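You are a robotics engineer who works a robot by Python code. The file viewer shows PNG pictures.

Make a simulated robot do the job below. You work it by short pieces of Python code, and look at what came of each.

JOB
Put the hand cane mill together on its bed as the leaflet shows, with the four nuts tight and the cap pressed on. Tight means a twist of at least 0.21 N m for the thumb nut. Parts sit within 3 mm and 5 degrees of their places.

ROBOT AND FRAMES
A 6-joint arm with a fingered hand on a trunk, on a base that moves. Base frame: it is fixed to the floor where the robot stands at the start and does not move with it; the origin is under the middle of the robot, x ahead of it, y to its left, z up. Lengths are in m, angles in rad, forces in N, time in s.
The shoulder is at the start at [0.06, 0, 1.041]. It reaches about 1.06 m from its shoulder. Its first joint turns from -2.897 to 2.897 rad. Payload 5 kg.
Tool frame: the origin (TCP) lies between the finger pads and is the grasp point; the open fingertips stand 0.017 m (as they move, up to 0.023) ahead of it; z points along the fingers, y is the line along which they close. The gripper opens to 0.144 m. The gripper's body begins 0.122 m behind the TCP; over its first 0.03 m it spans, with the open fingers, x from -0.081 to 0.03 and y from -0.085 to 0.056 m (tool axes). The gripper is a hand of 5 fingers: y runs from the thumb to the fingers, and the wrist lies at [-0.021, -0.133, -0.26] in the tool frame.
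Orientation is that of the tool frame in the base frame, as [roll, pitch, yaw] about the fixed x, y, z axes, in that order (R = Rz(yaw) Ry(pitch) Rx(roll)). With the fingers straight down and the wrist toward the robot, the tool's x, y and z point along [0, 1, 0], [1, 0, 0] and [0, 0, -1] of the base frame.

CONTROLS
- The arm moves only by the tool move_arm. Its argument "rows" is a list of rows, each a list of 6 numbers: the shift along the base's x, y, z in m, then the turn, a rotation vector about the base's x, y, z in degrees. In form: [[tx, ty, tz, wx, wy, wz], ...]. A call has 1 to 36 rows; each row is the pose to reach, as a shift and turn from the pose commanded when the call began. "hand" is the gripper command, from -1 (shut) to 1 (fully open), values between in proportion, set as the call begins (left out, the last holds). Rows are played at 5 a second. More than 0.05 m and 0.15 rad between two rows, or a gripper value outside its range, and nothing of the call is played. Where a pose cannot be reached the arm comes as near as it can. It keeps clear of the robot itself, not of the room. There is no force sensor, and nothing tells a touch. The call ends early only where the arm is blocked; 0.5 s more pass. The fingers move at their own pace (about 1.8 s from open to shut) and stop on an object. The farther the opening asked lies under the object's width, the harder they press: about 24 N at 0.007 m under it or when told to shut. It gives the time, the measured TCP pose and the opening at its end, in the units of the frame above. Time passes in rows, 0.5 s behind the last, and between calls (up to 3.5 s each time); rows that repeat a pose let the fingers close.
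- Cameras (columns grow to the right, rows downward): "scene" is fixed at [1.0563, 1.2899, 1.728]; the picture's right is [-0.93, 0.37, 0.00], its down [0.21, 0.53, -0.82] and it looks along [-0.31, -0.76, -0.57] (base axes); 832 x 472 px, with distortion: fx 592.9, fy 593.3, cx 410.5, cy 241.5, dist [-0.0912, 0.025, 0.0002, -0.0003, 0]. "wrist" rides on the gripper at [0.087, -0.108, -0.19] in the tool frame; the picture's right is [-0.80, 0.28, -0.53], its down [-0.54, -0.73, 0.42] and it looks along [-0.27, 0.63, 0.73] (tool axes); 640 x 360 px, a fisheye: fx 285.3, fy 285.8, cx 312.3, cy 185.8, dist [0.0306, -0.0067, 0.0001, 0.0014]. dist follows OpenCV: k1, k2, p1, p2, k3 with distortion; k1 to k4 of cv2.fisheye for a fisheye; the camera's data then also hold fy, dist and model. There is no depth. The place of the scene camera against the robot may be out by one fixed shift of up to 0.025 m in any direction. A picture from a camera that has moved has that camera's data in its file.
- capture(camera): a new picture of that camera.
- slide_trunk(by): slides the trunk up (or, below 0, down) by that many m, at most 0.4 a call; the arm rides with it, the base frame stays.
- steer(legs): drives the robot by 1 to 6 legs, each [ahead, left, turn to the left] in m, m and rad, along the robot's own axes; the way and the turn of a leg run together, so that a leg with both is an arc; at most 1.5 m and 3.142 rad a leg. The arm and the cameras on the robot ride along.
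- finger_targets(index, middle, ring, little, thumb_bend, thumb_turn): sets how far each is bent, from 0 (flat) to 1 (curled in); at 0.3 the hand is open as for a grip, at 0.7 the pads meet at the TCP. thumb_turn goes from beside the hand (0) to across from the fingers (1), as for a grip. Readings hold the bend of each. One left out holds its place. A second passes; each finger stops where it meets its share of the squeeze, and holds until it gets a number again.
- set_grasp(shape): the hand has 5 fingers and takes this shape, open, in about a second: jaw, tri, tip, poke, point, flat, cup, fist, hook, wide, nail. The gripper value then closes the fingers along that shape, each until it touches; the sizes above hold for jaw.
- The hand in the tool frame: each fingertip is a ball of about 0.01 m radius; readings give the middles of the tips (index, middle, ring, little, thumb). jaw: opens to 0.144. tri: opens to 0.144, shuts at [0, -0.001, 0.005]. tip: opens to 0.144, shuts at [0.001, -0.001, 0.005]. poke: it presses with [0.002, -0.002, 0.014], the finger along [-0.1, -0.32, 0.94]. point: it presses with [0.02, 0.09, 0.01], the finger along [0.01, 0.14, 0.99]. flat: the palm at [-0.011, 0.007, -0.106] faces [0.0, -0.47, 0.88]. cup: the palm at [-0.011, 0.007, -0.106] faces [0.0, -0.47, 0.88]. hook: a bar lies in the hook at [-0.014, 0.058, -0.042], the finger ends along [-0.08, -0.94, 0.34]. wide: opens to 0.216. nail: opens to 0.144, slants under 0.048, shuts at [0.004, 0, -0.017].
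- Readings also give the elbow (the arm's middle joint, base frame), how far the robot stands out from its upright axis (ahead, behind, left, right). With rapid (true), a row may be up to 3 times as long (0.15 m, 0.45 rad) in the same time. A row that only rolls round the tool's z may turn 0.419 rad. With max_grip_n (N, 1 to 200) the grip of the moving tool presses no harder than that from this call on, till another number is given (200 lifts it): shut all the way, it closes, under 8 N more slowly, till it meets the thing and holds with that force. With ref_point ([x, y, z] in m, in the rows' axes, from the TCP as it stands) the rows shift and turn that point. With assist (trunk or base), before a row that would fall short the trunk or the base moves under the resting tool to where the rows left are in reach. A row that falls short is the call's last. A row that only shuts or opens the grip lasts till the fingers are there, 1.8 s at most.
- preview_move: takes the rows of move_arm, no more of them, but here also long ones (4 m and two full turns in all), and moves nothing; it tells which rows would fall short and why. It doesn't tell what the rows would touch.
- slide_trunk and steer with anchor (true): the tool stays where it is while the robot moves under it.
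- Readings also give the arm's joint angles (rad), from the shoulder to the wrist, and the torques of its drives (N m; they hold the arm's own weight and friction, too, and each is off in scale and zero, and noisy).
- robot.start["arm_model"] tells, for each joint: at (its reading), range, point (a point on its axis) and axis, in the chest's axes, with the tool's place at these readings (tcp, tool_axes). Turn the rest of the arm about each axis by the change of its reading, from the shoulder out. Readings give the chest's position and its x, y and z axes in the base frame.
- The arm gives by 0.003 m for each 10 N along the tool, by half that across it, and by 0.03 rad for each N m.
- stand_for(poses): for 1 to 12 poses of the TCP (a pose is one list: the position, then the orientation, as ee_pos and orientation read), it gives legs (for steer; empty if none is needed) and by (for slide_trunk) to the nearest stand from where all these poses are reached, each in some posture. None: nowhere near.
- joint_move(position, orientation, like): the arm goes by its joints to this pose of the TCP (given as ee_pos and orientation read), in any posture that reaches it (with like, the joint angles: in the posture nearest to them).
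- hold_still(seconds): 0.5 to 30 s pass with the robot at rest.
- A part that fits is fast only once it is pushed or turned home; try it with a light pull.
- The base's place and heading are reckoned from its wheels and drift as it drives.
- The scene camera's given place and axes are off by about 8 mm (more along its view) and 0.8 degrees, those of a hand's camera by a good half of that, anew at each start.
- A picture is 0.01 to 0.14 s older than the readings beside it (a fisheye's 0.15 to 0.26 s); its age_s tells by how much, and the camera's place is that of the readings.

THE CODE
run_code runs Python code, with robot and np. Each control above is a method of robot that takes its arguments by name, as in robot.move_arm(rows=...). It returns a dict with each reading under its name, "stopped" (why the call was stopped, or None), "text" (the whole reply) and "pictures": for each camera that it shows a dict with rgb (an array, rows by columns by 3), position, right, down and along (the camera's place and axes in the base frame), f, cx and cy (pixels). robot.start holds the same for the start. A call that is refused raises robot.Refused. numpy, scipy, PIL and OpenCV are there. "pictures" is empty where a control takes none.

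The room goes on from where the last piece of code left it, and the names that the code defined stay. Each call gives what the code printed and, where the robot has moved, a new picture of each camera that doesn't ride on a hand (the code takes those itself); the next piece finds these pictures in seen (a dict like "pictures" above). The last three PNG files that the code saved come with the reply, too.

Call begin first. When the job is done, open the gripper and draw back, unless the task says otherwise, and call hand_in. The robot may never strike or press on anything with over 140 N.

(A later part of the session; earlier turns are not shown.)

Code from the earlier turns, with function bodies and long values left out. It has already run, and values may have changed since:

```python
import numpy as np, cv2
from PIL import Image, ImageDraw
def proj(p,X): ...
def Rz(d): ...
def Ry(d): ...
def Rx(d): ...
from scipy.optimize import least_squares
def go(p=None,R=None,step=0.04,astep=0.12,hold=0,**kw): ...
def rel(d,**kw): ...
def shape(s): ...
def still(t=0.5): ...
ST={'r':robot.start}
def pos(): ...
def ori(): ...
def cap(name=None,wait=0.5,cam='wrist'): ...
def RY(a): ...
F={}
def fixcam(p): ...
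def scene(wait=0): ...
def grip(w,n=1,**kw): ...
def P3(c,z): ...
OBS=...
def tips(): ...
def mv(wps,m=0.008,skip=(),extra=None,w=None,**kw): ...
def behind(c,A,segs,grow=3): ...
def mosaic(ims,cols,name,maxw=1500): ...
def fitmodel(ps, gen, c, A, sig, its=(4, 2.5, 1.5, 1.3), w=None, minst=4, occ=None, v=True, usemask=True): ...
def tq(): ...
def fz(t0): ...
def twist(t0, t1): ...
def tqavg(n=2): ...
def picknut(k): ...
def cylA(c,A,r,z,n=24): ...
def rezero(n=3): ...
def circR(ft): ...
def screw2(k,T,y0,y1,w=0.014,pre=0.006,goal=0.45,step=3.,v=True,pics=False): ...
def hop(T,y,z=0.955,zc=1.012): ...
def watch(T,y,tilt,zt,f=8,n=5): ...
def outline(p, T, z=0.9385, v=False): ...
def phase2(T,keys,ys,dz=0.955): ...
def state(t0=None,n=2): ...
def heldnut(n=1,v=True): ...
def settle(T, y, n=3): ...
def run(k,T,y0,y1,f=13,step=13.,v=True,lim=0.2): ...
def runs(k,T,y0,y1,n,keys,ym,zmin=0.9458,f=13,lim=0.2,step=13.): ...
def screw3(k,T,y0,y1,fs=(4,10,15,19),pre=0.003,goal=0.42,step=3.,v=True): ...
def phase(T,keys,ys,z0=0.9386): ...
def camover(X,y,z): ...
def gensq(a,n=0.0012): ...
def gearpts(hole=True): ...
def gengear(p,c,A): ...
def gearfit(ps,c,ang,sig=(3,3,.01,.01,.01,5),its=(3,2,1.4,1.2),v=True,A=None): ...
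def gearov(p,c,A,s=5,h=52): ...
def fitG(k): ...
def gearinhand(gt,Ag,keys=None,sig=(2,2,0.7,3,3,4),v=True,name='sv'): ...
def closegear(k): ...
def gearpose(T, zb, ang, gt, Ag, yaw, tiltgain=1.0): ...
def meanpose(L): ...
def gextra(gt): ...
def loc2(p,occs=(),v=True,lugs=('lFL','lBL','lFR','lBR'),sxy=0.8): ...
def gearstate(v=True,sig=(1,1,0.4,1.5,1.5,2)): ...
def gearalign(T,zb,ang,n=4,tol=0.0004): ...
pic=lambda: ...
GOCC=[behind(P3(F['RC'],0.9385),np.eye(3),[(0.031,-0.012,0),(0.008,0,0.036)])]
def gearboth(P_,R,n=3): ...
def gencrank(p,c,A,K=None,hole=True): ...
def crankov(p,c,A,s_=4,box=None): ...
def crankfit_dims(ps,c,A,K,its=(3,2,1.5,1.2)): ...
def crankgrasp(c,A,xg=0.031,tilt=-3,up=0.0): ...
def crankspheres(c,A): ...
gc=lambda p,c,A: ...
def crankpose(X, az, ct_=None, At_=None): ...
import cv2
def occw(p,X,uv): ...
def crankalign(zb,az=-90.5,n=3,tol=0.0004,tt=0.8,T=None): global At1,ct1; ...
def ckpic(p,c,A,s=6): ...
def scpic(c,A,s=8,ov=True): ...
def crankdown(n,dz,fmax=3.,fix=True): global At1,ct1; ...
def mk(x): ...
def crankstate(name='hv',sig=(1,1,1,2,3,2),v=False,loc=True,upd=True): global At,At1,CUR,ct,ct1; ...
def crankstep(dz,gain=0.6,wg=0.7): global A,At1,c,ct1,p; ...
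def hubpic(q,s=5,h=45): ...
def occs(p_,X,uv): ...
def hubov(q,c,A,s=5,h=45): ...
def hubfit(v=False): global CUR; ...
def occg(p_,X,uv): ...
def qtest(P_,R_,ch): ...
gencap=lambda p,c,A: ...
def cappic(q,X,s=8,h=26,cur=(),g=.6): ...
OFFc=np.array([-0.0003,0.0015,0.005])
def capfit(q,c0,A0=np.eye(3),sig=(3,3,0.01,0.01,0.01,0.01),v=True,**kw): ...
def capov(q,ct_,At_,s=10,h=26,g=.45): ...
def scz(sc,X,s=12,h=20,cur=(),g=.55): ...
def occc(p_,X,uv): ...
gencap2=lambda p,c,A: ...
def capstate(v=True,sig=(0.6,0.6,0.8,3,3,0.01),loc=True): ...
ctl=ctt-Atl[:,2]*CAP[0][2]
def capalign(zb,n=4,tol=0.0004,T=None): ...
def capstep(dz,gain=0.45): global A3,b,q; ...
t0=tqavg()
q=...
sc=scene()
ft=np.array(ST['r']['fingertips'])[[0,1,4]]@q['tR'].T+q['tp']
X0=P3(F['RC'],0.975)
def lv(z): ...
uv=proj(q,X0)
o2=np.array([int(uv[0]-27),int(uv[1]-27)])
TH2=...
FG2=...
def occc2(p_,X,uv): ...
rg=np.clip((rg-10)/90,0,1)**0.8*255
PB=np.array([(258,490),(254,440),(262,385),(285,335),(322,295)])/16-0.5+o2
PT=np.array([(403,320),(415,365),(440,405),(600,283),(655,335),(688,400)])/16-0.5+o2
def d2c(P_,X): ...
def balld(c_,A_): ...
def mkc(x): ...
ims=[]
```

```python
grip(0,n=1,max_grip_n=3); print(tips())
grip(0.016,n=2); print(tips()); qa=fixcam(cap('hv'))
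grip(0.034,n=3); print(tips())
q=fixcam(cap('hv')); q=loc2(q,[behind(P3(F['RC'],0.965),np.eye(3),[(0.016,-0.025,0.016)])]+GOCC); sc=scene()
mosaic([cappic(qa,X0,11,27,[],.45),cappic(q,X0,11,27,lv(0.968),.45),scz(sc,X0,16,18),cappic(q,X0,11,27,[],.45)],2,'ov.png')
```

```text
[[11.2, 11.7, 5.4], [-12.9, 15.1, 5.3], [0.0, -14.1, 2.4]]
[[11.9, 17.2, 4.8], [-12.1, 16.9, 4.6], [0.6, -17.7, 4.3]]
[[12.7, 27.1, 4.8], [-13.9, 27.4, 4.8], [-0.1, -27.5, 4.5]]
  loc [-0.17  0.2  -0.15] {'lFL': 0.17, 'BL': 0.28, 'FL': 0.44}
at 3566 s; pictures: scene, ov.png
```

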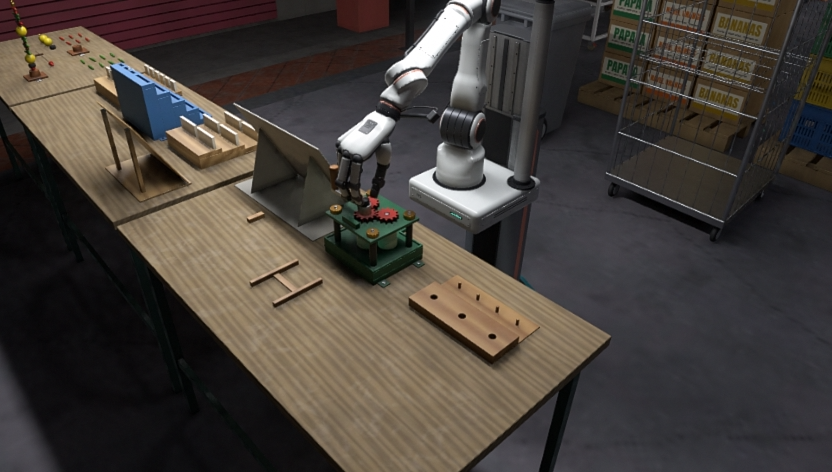

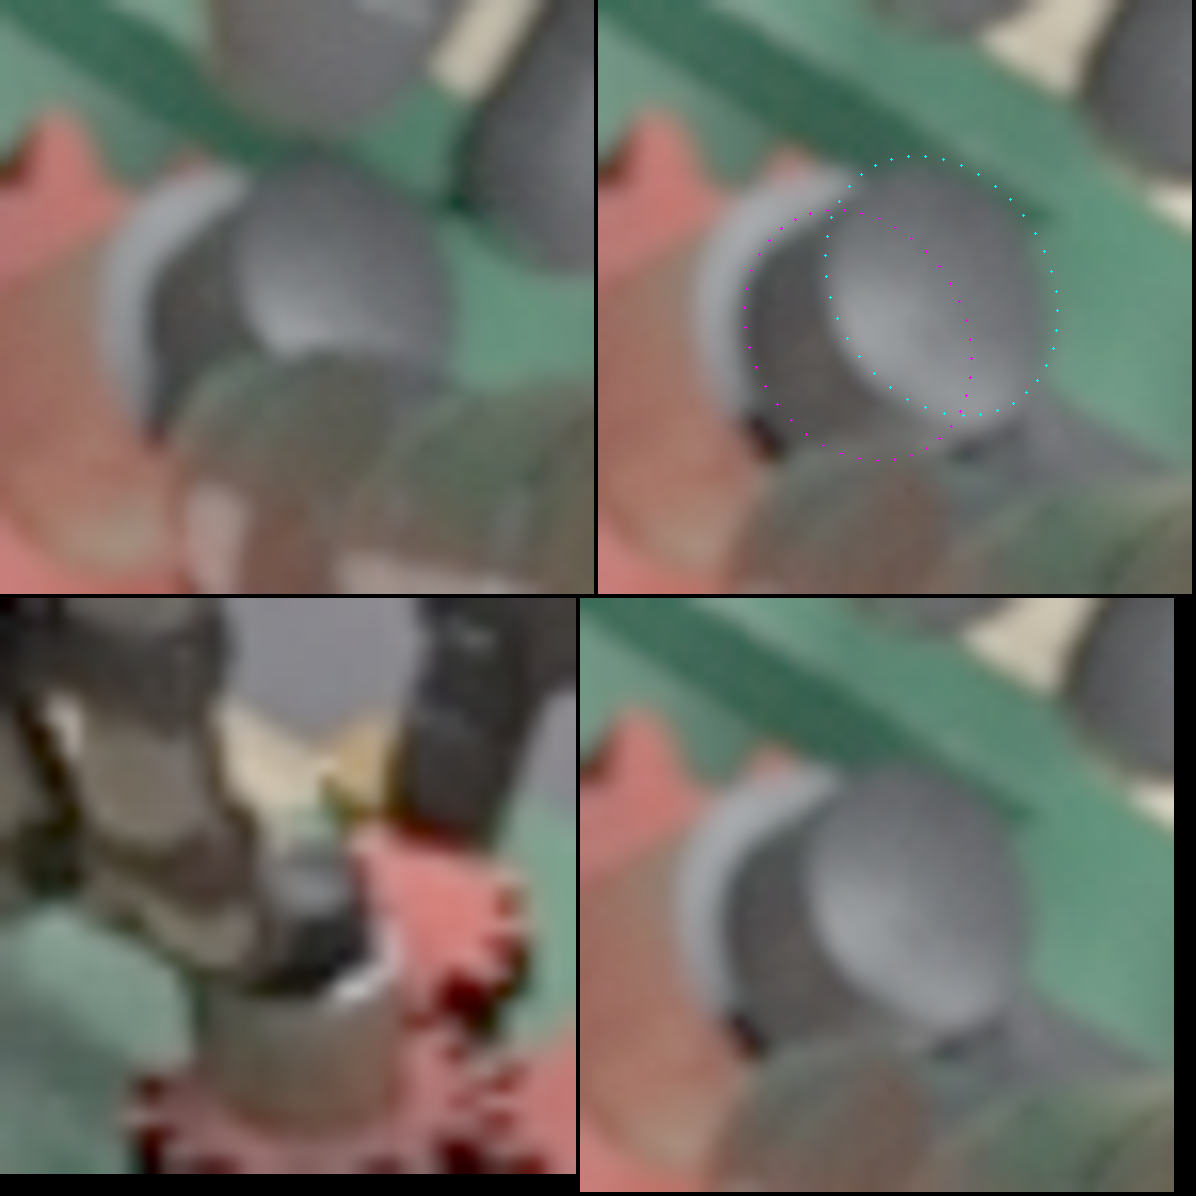

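```python
OBS['capon']=('c',P3(F['RC'],0.98),0.011,0.96,0.982)
mv([(P3(F['RC'],1.015),RY(0))],m=0.0,skip=('hub','carm','RCs','capon'),w=0.034,step=0.01)
def capviews(w=0.034,sh='tri'):
    ps=[]
    for T_,y_,z_ in [((0.650,-0.185),0,1.012),((0.645,-0.19),35,1.025),((0.635,-0.18),70,1.035)]:
        mv([(P3(T_,z_),RY(y_))],m=0.006,w=w,step=0.02)
        q=fixcam(cap('hv')); q=loc2(q,[behind(F['CK'][0],F['CK'][1],[(0.017,-0.025,0.018)])]+GOCC,v=False); ps.append(q)
    return ps
def capmeas(ps,z0=0.967):
    bh=behind(P3(F['RC'],0.965),np.eye(3),[(0.0112,0,0.016)],grow=1.5)
    oc=lambda p_,X,uv:np.array([bh(p_,x,u) for x,u in zip(X,uv)],bool)
    ch,Ah=fitmodel(ps,gencrank,F['CK'][0],F['CK'][1],(0.7,0.7,2,2,2,2),its=(2,1.4,1.2),v=False,occ=lambda p_,X,uv:oc(p_,X,uv)|(np.linalg.norm((X-F['CK'][0])[:,:2],axis=1)<0.01))[:2]
    cc_,Ac_=fitmodel(ps,gencap2,P3(ch,z0),np.eye(3),(1,1,3,3,3,0.01),its=(3,2,1.4,1.2),v=False)[:2]
    print('hub top',ch,'dip %.1f az %.1f'%(-np.degrees(np.arcsin(Ah[2,0])),np.degrees(np.arctan2(Ah[1,0],Ah[0,0]))),'| cap bottom',cc_,'rel',((cc_-ch)*1e3).round(1),'tilt',(Ac_[:2,2]*57.3).round(1))
    return ch,Ah,cc_,Ac_
psA=capviews(); ch,Ah,cA,AA=capmeas(psA); scA=scene()
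def capmos(ps,ch,Ah,cc_,Ac_,ov=True): return [cappic(q,P3(F['RC'],0.97),9,24,[cylA(cc_,Ac_,0.0108,0,40),cylA(cc_,Ac_,0.0108,0.0128,40),cylA(ch,Ah,0.015,0,40)] if ov else [],.55) for q in ps]
mosaic(capmos(psA,ch,Ah,cA,AA)+capmos(psA,ch,Ah,cA,AA,False),3,'ov.png')
```

```text
hub top [ 0.6667 -0.1597  0.9654] dip 2.7 az -90.8 | cap bottom [ 0.6667 -0.1594  0.9662] rel [-0.   0.3  0.9] tilt [ 1.2 -1.9]
at 3573 s; pictures: scene, ov.png
```

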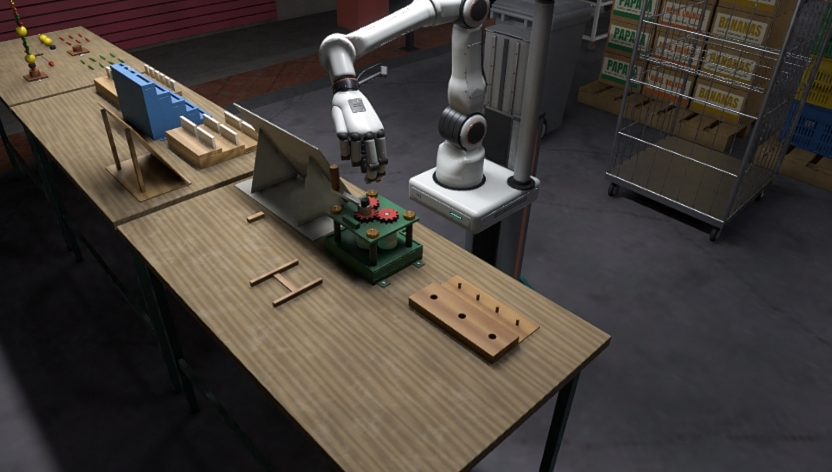

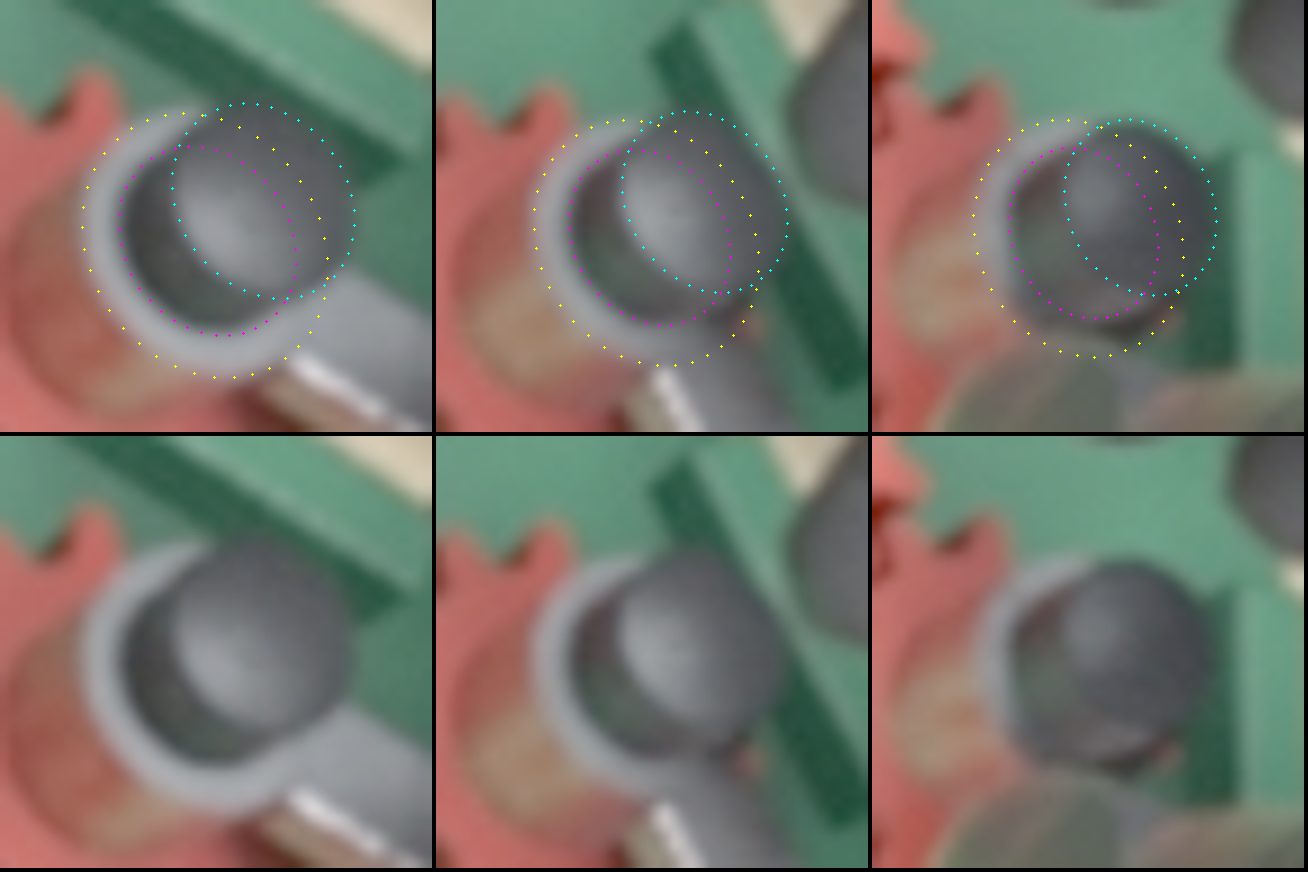

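```python
mv([(P3((0.65,-0.15),1.05),RY(0))],m=0.008,w=0.034,step=0.02)
shape('poke'); print(ST['r']['text'][:900])
still(1.0); print((np.array(ST['r']['fingertips'])*1e3).round(1))
rezero()
go(P3(F['RC'],0.995)-RY(0)@np.array([0.002,-0.002,0.014]),RY(0),step=0.012)
q=fixcam(cap('hv')); q=loc2(q,[behind(F['CK'][0],F['CK'][1],[(0.017,-0.025,0.018)])]+GOCC); sc=scene()
ft=np.array(ST['r']['fingertips'])@q['tR'].T+q['tp']; print(((ft-P3(F['RC'],0.979))*1e3).round(1))
mosaic([cappic(q,P3(F['RC'],0.99),5,60,[ft[:1]],.55),scz(sc,P3(F['RC'],1.0),9,34)],2,'ov.png')
```

```text
time: 3577.0
ee_pos: [0.6581, 0.1016, 1.0513]
orientation: [3.098, -0.002, 1.956]
width: 0.0
shape: poke
bend: [0.69, 0.92, 0.92, 0.92, 1.0, 0.94]
fingertips: [[0.003, 0.0037, 0.0072], [-0.013, -0.0052, -0.0651], [-0.036, -0.0098, -0.0725], [-0.0553, -0.0123, -0.0793], [0.016, -0.0031, -0.054]]
joint angles: [-0.305, -0.321, 0.0, 2.08, -0.504, 0.857, 0.218]
joint torques: [0.5, -11.33, 0.02, -19.66, -0.47, -2.15, 0.16]
elbow: [0.2157, -0.2327, 1.3425]
trunk travel left (down, up): [-0.405, 0.185]
robot x, y, heading: [0.2157, -0.2096, 0.374]
stands out: [0.584, 0.319, 0.319, 0.319]
chest position: [0.2171, -0.2062, 0.9955]
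chest axes: [[0.9296, 0.3687, -0.0002], [-0.3687, 0.9296, -0.0006], [0.0, 0.0006, 1.0]]
[[  2.5   1.8   5.5]
 [-12.7  -5.5 -67.9]
 [-36.5 -10.  -79.1]
 [-53.7 -12.  -88.1]
 [  7.2  -3.9 -59.2]]
rezero [-1.  -0.   0.2] [0.12 0.1  0.33]
  loc [ 0.71 -1.28  0.04] {'lFL': 0.17, 'lBL': 0.21, 'BL': 0.17, 'FL': 0.14}
[[  3.4   0.7  27. ]
 [ -6.8 -14.5  97.9]
 [-11.8 -38.3 108.8]
 [-14.2 -55.5 117.7]
 [ -4.8   5.5  89.3]]
at 3582 s; pictures: scene, ov.png
```

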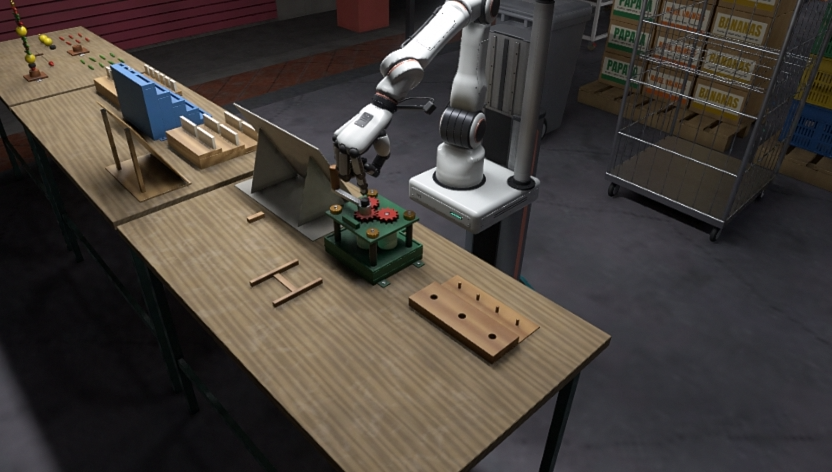

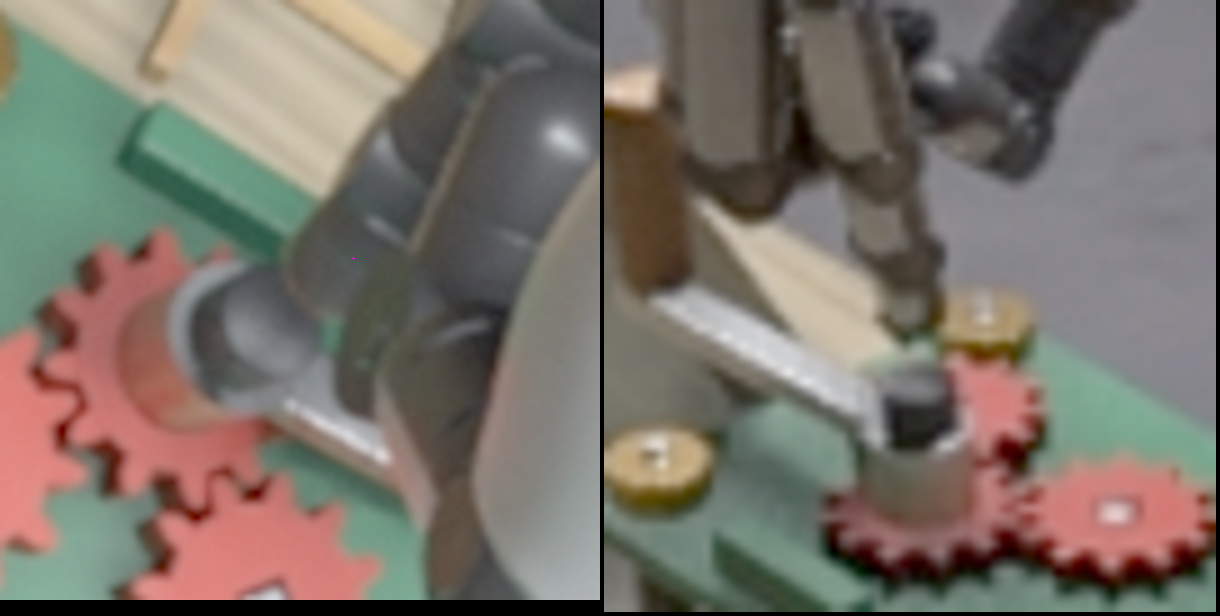

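```python
rel([-0.0032,-0.0006,-0.011],step=0.004)
q=fixcam(cap('hv')); q=loc2(q,[behind(F['CK'][0],F['CK'][1],[(0.017,-0.025,0.018)])]+GOCC)
ft=np.array(ST['r']['fingertips'])@q['tR'].T+q['tp']; e=ft[0]-P3(F['RC'],0.979); print((e*1e3).round(1))
rel([-e[0]*0.7,-e[1]*0.7,-0.001]); t0=tqavg(); zc0=ST['p'][2]; LOG=[]
def tipz():
    return (pos()+ori()@np.array(ST['r']['fingertips'][0])-P3(F['RC'],0.979))*1e3
ims=[]
for i in range(14):
    rel([0,0,-0.001]); f=fz(t0); print('cmd %.1f tip'%((ST['p'][2]-zc0)*1e3),tipz().round(1),'f %.1f'%f,tips()[0]); LOG.append((ST['p'][2]-zc0,tipz()[2],f))
    if f>12: break
q=fixcam(cap('hv')); sc=scene()
mosaic([cappic(q,P3(F['RC'],0.975),8,35,[],.55),scz(sc,P3(F['RC'],0.98),12,24)],2,'ov.png')
```

```text
loc [-0.41 -1.1   0.1 ] {'lFL': 0.1, 'BL': 0.22, 'FL': 0.08}
[ 0.2 -0.1 15.8]
cmd -1.0 tip [ 1.5  1.  15. ] f 1.3 [2.3, 1.9, 3.3]
cmd -2.0 tip [ 0.5  2.4 13.8] f 1.8 [3.7, 1.1, 4.5]
cmd -3.0 tip [-1.6  0.6 13.5] f 3.1 [3.2, -0.8, 4.3]
cmd -4.0 tip [ 0.2  2.5 13.9] f 5.3 [3.2, 1.7, 4.1]
cmd -5.0 tip [ 0.4  2.3 14. ] f 5.6 [3.2, 1.7, 4.1]
cmd -6.0 tip [-1.7  3.1 13.7] f 6.6 [3.6, -0.3, 3.9]
cmd -7.0 tip [-1.4  3.  14.1] f 11.2 [3.6, -0.3, 3.9]
cmd -8.0 tip [-1.2  2.2 14.9] f 11.8 [2.7, 0.2, 3.3]
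cmd -9.0 tip [-1.1  2.  14.1] f 13.5 [2.5, -0.1, 4.0]
at 3590 s; pictures: scene, ov.png
```

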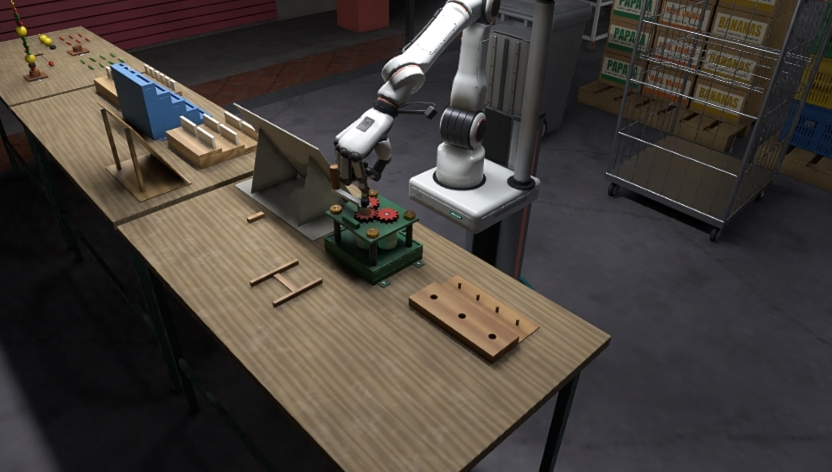

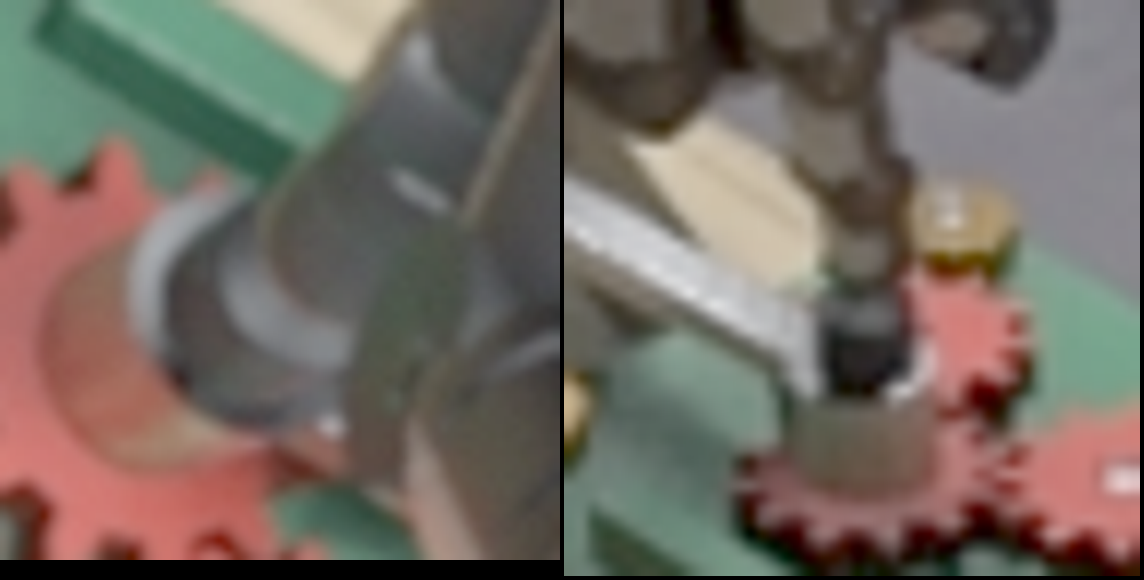

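```python
for i in range(16):
    rel([0,0,-0.0012]); f=fz(t0); tz=tipz(); print('cmd %.1f tip'%((ST['p'][2]-zc0)*1e3),tz.round(1),'f %.1f'%f,tips()[0],'tcp %.4f'%pos()[2]); LOG.append((ST['p'][2]-zc0,tz[2],f))
    if f>38 or np.hypot(tz[0],tz[1])>6: break
q=fixcam(cap('hv')); sc=scene()
mosaic([cappic(q,P3(F['RC'],0.975),8,35,[],.55),scz(sc,P3(F['RC'],0.98),12,24)],2,'ov.png')
```

```text
cmd -10.2 tip [ 0.3  2.8 15. ] f 16.8 [2.8, 0.9, 3.8] tcp 0.9977
cmd -11.4 tip [-0.4  3.  13.9] f 16.6 [3.1, 0.2, 4.6] tcp 0.9975
cmd -12.6 tip [-1.   3.  14.2] f 16.5 [2.9, -0.7, 3.9] tcp 0.9971
cmd -13.8 tip [ 0.3  3.1 15.4] f 20.7 [3.3, 0.8, 3.6] tcp 0.9979
cmd -15.0 tip [-2.6  1.3 14.4] f 20.5 [3.1, -1.1, 3.2] tcp 0.9966
cmd -16.2 tip [-0.3  1.  16. ] f 23.7 [2.9, 0.1, 2.9] tcp 0.9979
cmd -17.4 tip [-0.5  0.9 15.5] f 23.3 [2.9, 0.1, 2.9] tcp 0.9974
cmd -18.6 tip [-0.4  1.  15.5] f 25.8 [2.9, 0.1, 2.9] tcp 0.9974
cmd -19.8 tip [-1.1  1.4 13.7] f 28.1 [2.9, -1.0, 4.3] tcp 0.9970
cmd -21.0 tip [-1.2  1.6 13.7] f 30.3 [2.9, -1.0, 4.3] tcp 0.9970
cmd -22.2 tip [-0.4  2.5 14.5] f 32.9 [3.8, -0.6, 4.0] tcp 0.9975
cmd -23.4 tip [-0.1  2.5 14.4] f 35.4 [3.8, -0.6, 4.0] tcp 0.9974
cmd -24.6 tip [-0.2  3.4 14.5] f 36.2 [3.8, -0.6, 4.0] tcp 0.9975
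cmd -25.8 tip [-1.7  3.  14.5] f 37.4 [3.2, -1.7, 3.7] tcp 0.9973
cmd -27.0 tip [-1.6  2.9 14.4] f 39.1 [3.2, -1.7, 3.7] tcp 0.9972
at 3599 s; pictures: scene, ov.png
```

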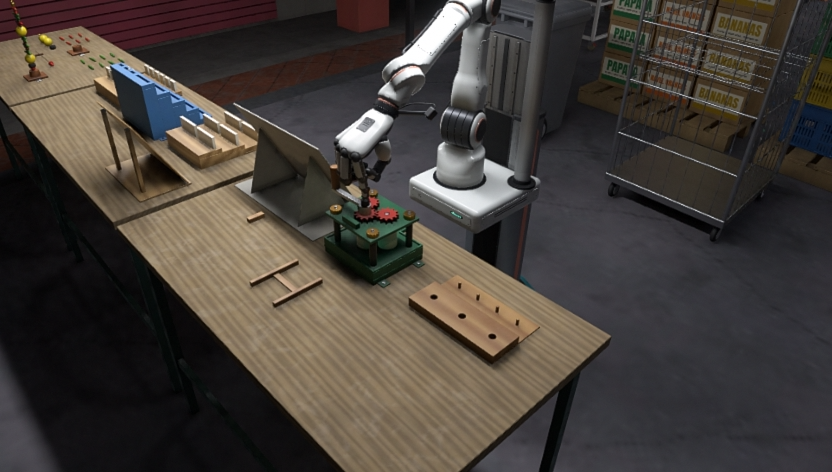

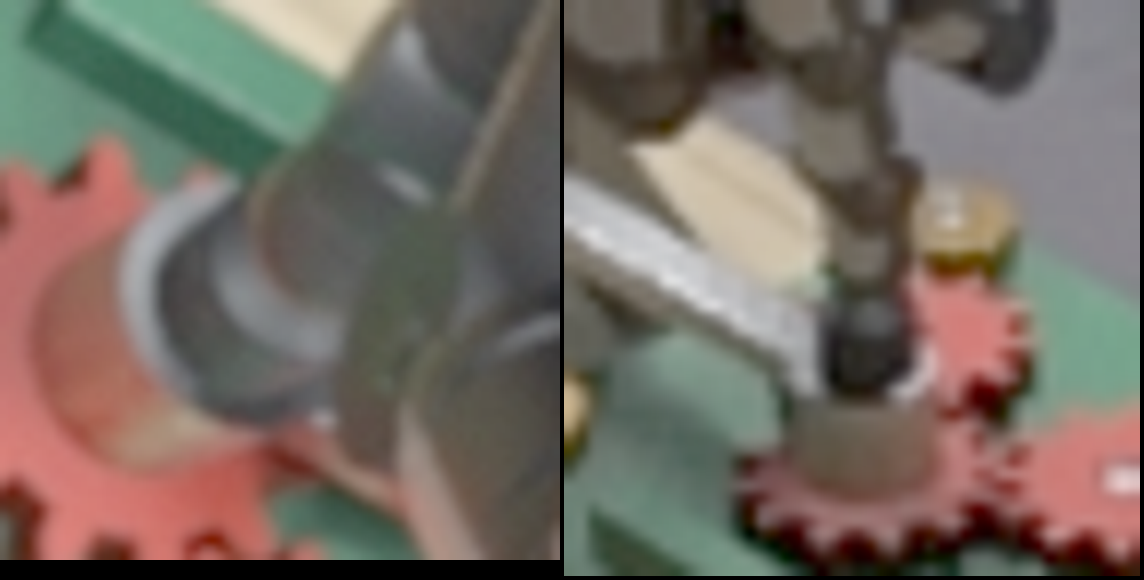

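```python
scP=scene(1.0); print(fz(t0))
Hh=F['CK'][0]+F['CK'][1]@np.array([0.085,0,0.02])
rel([0,0,0.027],step=0.003); print('f',fz(t0)); rel([0,0,0.02],step=0.008)
scB=scene()
mosaic([scz(s_,Hh,9,26) for s_ in (scA,scP,scB)]+[scz(s_,P3(F['RC'],0.968),18,13) for s_ in (scA,scP,scB)],3,'ov.png')
```

```text
40.30726723705229
f -2.523869278028737
at 3603 s; pictures: scene, ov.png
```

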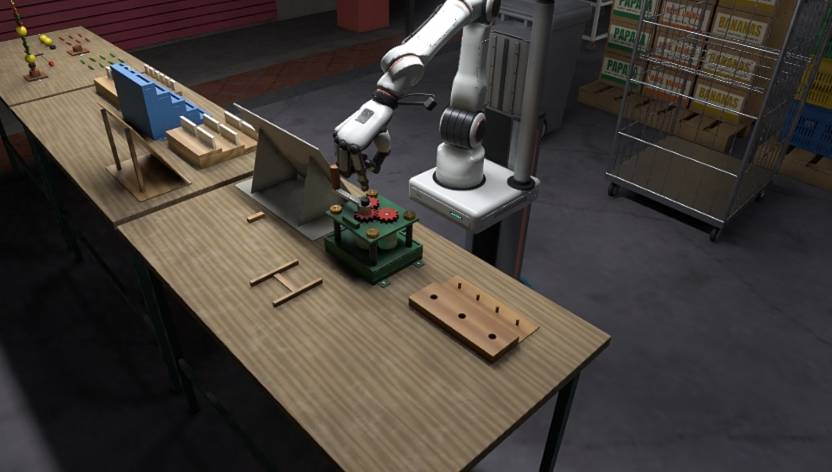

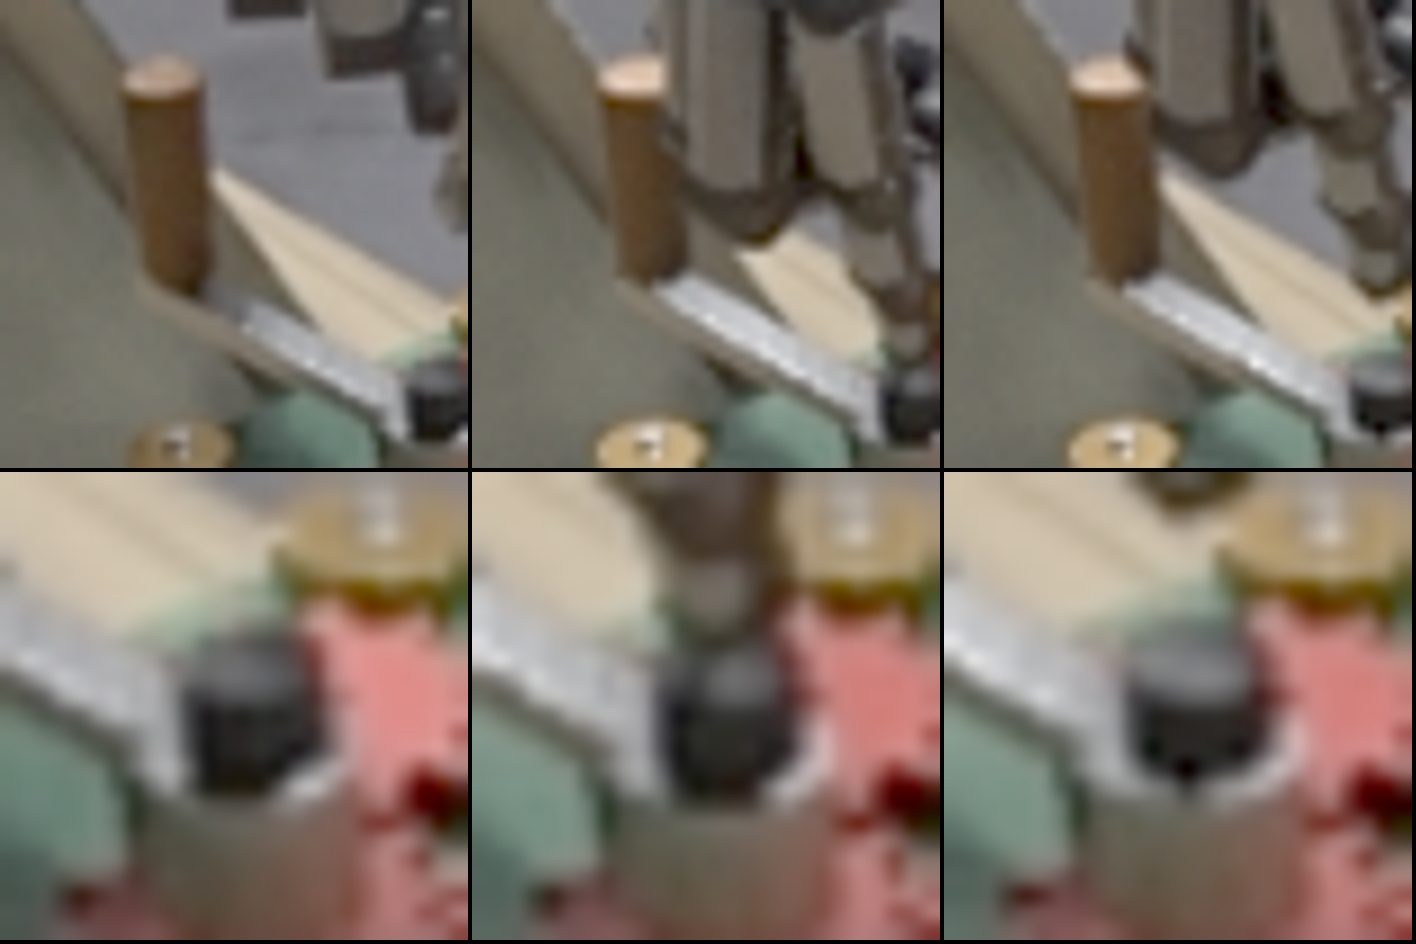

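```python
go(P3((0.655,-0.145),1.06),RY(0),step=0.015)
shape('tri'); grip(0.032,n=3); print(tips()); rezero()
psB=capviews(0.032); ch,Ah,cB,AB=capmeas(psB)
mosaic(capmos(psB,ch,Ah,cB,AB)+capmos(psB,ch,Ah,cB,AB,False),3,'ov.png')
Rg2=RY(0)@Rx(-2.5)
mv([(P3(F['RC'],1.02),RY(0)),(P3(F['RC'],0.997)-Rg2@OFFc,Rg2)],m=0.003,w=0.032,step=0.015)
q=fixcam(cap('hv')); q=loc2(q,[behind(F['CK'][0],F['CK'][1],[(0.017,-0.025,0.018)])]+GOCC); e=P3(F['RC'],0.997)-(q['tp']+q['tR']@np.array([0,0.001,0.005])); print(e*1e3)
```

```text
[[12.4, 25.8, 5.3], [-11.6, 25.6, 4.7], [0.4, -27.1, 3.8]]
rezero [0.5 0.2 0.7] [-0.11  0.11 -0.13]
hub top [ 0.6669 -0.1598  0.9649] dip 2.9 az -91.6 | cap bottom [ 0.6666 -0.1595  0.9665] rel [-0.3  0.3  1.5] tilt [1.8 1.1]
  loc [ 0.53 -0.87  0.12] {'lFL': 0.19, 'BL': 0.14, 'FL': 0.12}
[ 0.3536 -0.1655  0.5274]
at 3620 s; pictures: scene, ov.png
```

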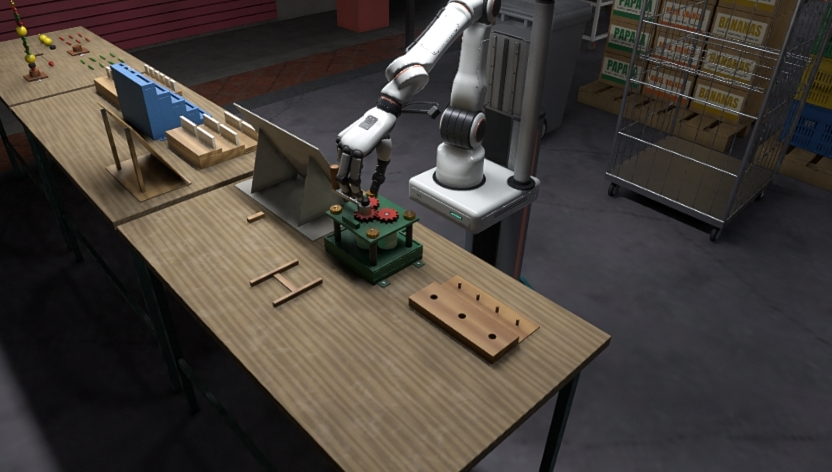

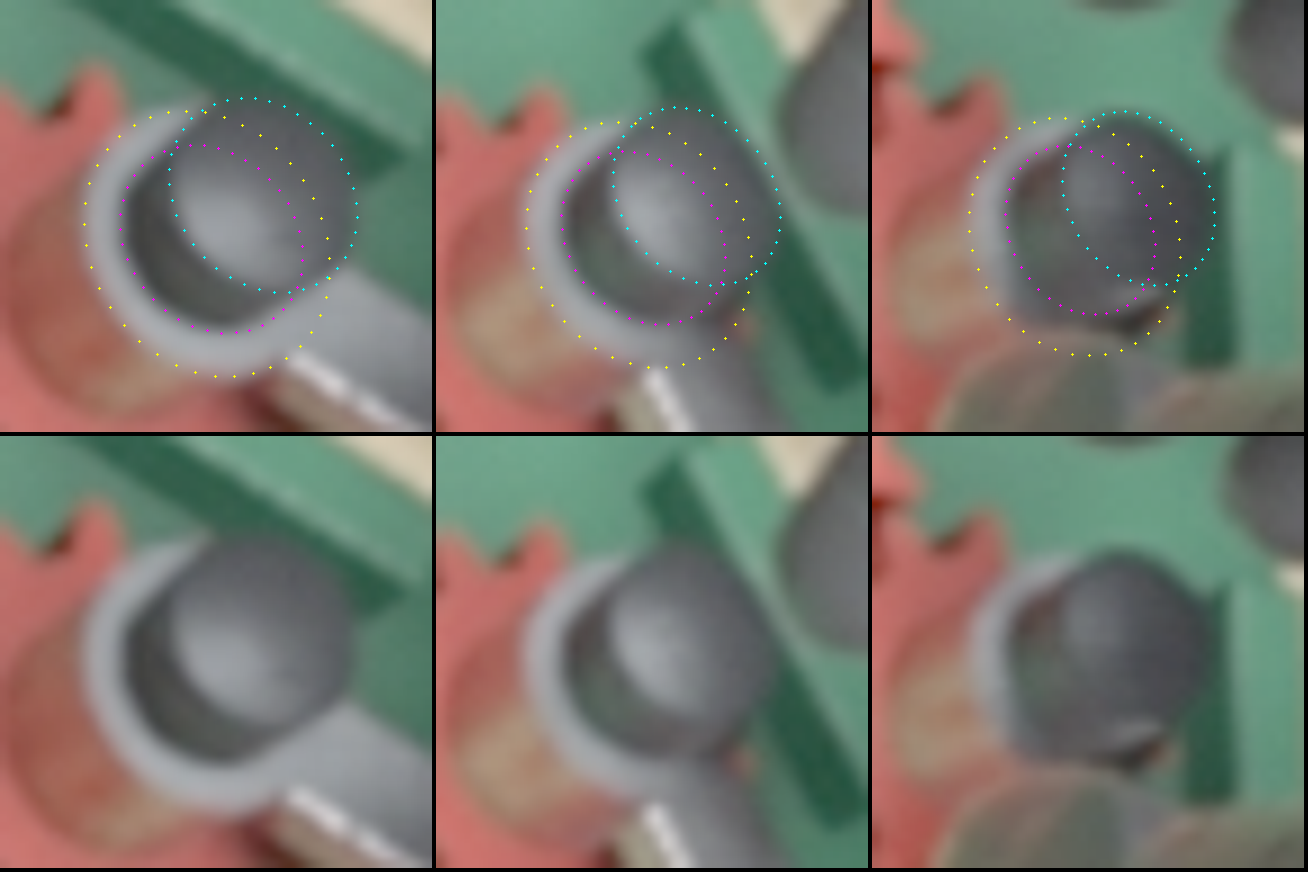

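```python
rel([e[0],e[1],-0.014],step=0.004); t0=tqavg()
for i in range(4):
    rel([0,0,-0.0015]); print('z %.4f f %.1f'%((pos()+ori()@OFFc)[2],fz(t0)))
    if fz(t0)>1.5: rel([0,0,0.002]); break
grip(0,n=5,max_grip_n=4); print(tips(),circR(tips()))
grip(0,n=2,max_grip_n=8); print(tips(),circR(tips()))
t0=tqavg(); z0=pos()[2]; qa=fixcam(cap('hv'))
for i in range(7):
    rel([0,0,0.0008]); f=fz(t0); print('cmd %.1f dz %.1f f %.1f'%((i+1)*0.8,(pos()[2]-z0)*1e3,f),circR(tips()))
    if f<-3.5: break
qb=fixcam(cap('hv'))
mosaic([cappic(q_,P3(F['RC'],0.97),9,32,[],.55) for q_ in (qa,qb)],2,'ov.png')
```

```text
z 0.9816 f -0.0
z 0.9792 f -0.0
z 0.9787 f 0.2
z 0.9767 f 0.2
[[13.3, 16.0, 5.0], [-11.6, 15.6, 6.2], [0.2, -20.9, 3.8]] (array([ 1.1, -0.4]), 20.5)
[[12.0, 15.6, 4.9], [-12.3, 15.0, 6.6], [0.2, -19.5, 4.3]] (array([0.2, 0. ]), 19.5)
cmd 0.8 dz 0.1 f -0.2 (array([0.2, 0. ]), 19.5)
cmd 1.6 dz 0.6 f -2.4 (array([0.2, 0. ]), 19.5)
cmd 2.4 dz 0.5 f -3.5 (array([-0.7,  0.3]), 19.9)
cmd 3.2 dz 1.5 f -5.4 (array([-0.4,  0.4]), 20.1)
at 3630 s; pictures: scene, ov.png
```

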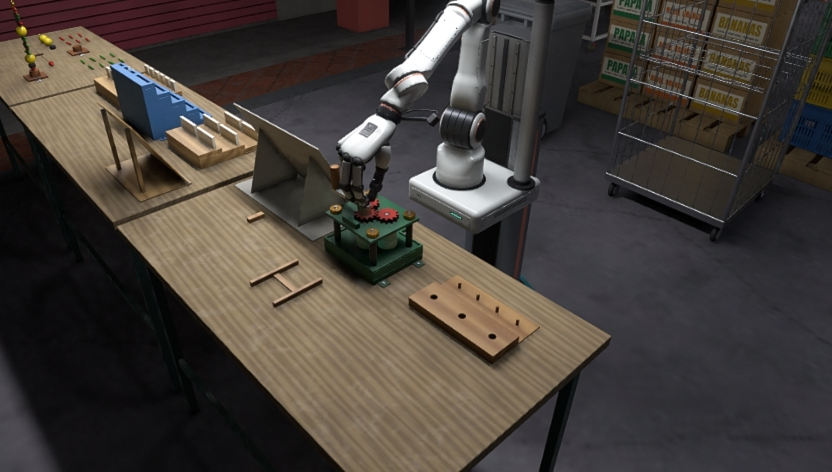

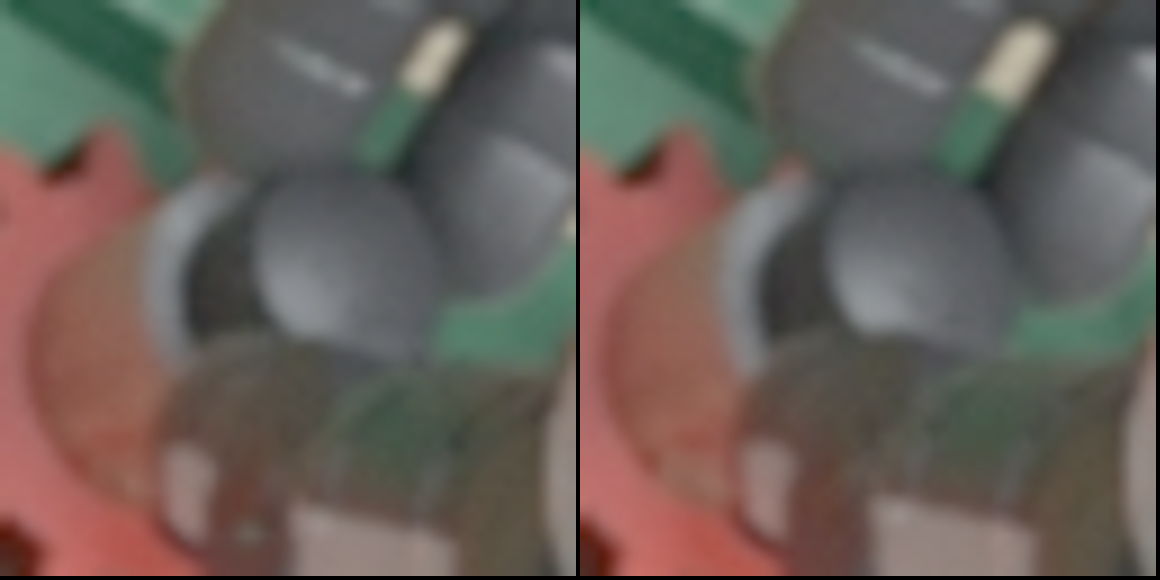

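```python
rel([0,0,-0.0008]); print('f %.1f'%fz(t0))
for d in [(0.0012,0),(-0.0024,0),(0.0012,0.0012),(0,-0.0024),(0,0.0012)]:
    rel([d[0],d[1],0]); w_=twist(t0,tq())[0]; print('dz %.1f f %.1f'%((pos()[2]-z0)*1e3,fz(t0)),w_[:3].round(1),circR(tips()))
qc=fixcam(cap('hv'))
mosaic([cappic(q_,P3(F['RC'],0.97),8,32,[],.55) for q_ in (qa,qb,qc)],3,'ov.png',maxw=1600)
```

```text
f -3.7
dz 1.1 f -5.3 [2.3 0.  3.4] (array([-1. ,  0.1]), 19.8)
dz 0.4 f -3.7 [-0.4  0.5  3.9] (array([-0.6,  0.3]), 20.0)
dz 1.0 f -4.6 [0.9 1.  4. ] (array([-0.6,  1. ]), 19.4)
dz 1.2 f -4.5 [ 1.5 -1.4  3.9] (array([-0.6,  1. ]), 19.4)
dz 1.2 f -4.4 [ 1.  -1.2  4.2] (array([-0.6,  1. ]), 19.4)
at 3633 s; pictures: scene, ov.png
```

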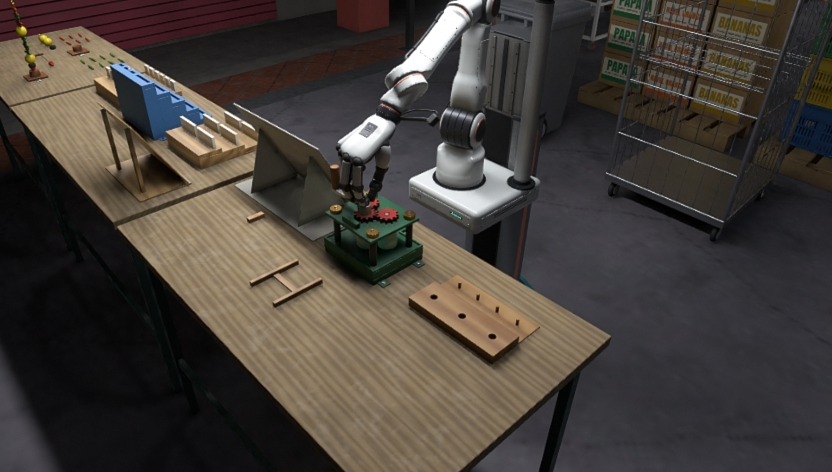

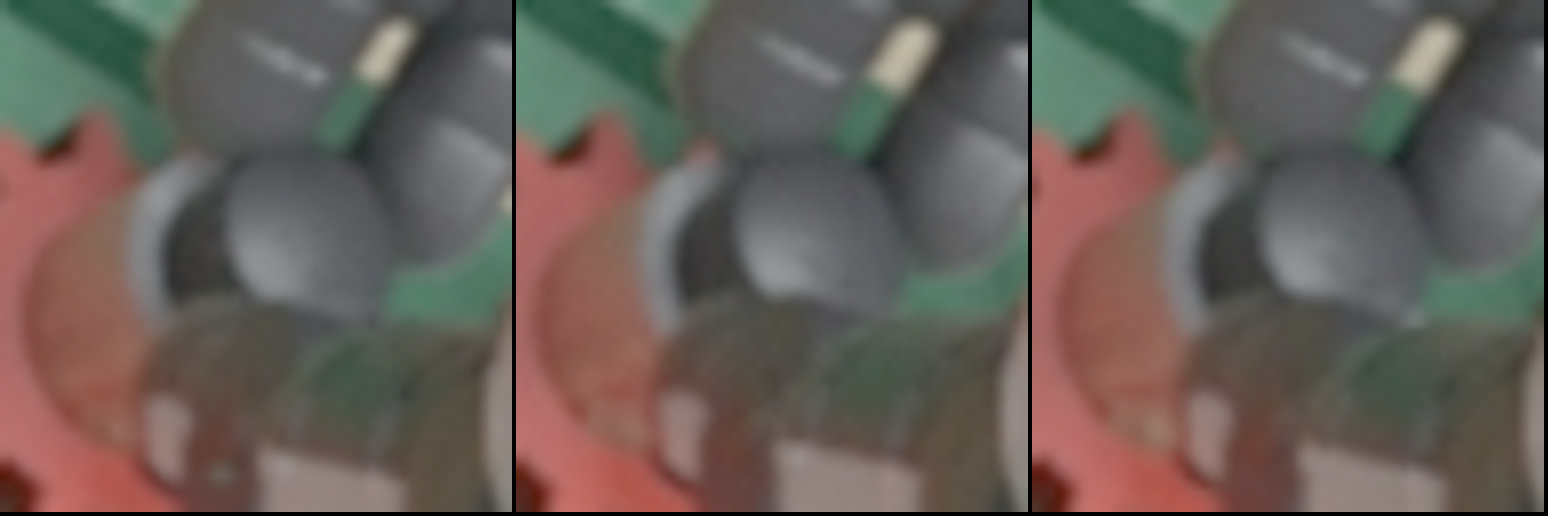

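```python
rel([0,0,-0.0024],step=0.001); print('f %.1f'%fz(t0))
for i in range(3):
    rel([0,0,-0.001]); f=fz(t0); print('dz %.1f f %.1f'%((pos()[2]-z0)*1e3,f))
    if f>3: break
rel([0,0,0.0015]); print('f %.1f'%fz(t0))
grip(0,n=1,max_grip_n=3); grip(0.034,n=3); print(tips())
mv([(P3(F['RC'],1.015),RY(0))],m=-0.01,skip=('hub','carm','RCs','capon'),w=0.034,step=0.008); rezero()
psC=capviews(0.034); ch,Ah,cC,AC=capmeas(psC)
for k,ang in (('RL',44),('RR',44),('RC',0)):
    cg,Ag_,*rest=fitmodel(psC,gengear,P3(F[k],0.9385),Rz(ang),(1,1,3,0.01,0.01,3),its=(2,1.4,1.2),v=True,occ=occg if k=='RC' else None)
mosaic(capmos(psC,ch,Ah,cC,AC),3,'ov.png')
Image.fromarray(psC[1]['rgb']).resize((1280,720),Image.BICUBIC).save('w.png')
```

```text
f -0.4
dz 0.5 f 2.2
dz -0.7 f 4.2
f 1.9
[[11.7, 26.8, 6.4], [-12.9, 26.5, 5.9], [0.7, -27.9, 4.6]]
rezero [ 0.1  0.3 -1.1] [-0.14 -0.24  0.1 ]
hub top [ 0.6666 -0.1598  0.9656] dip 2.6 az -91.7 | cap bottom [ 0.6665 -0.1594  0.9668] rel [-0.1  0.4  1.2] tilt [1.8 0.4]
  fit [ 0.6294 -0.1205  0.9403] rot [ 0.    0.   43.97] res 0.14 n 191
  fit [ 0.628  -0.1953  0.9402] rot [ 0.    0.   43.52] res 0.18 n 187
  fit [ 0.6673 -0.1591  0.9404] rot [-0.    0.   -1.15] res 0.15 n 65
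at 3647 s; pictures: scene, ov.png, w.png
```

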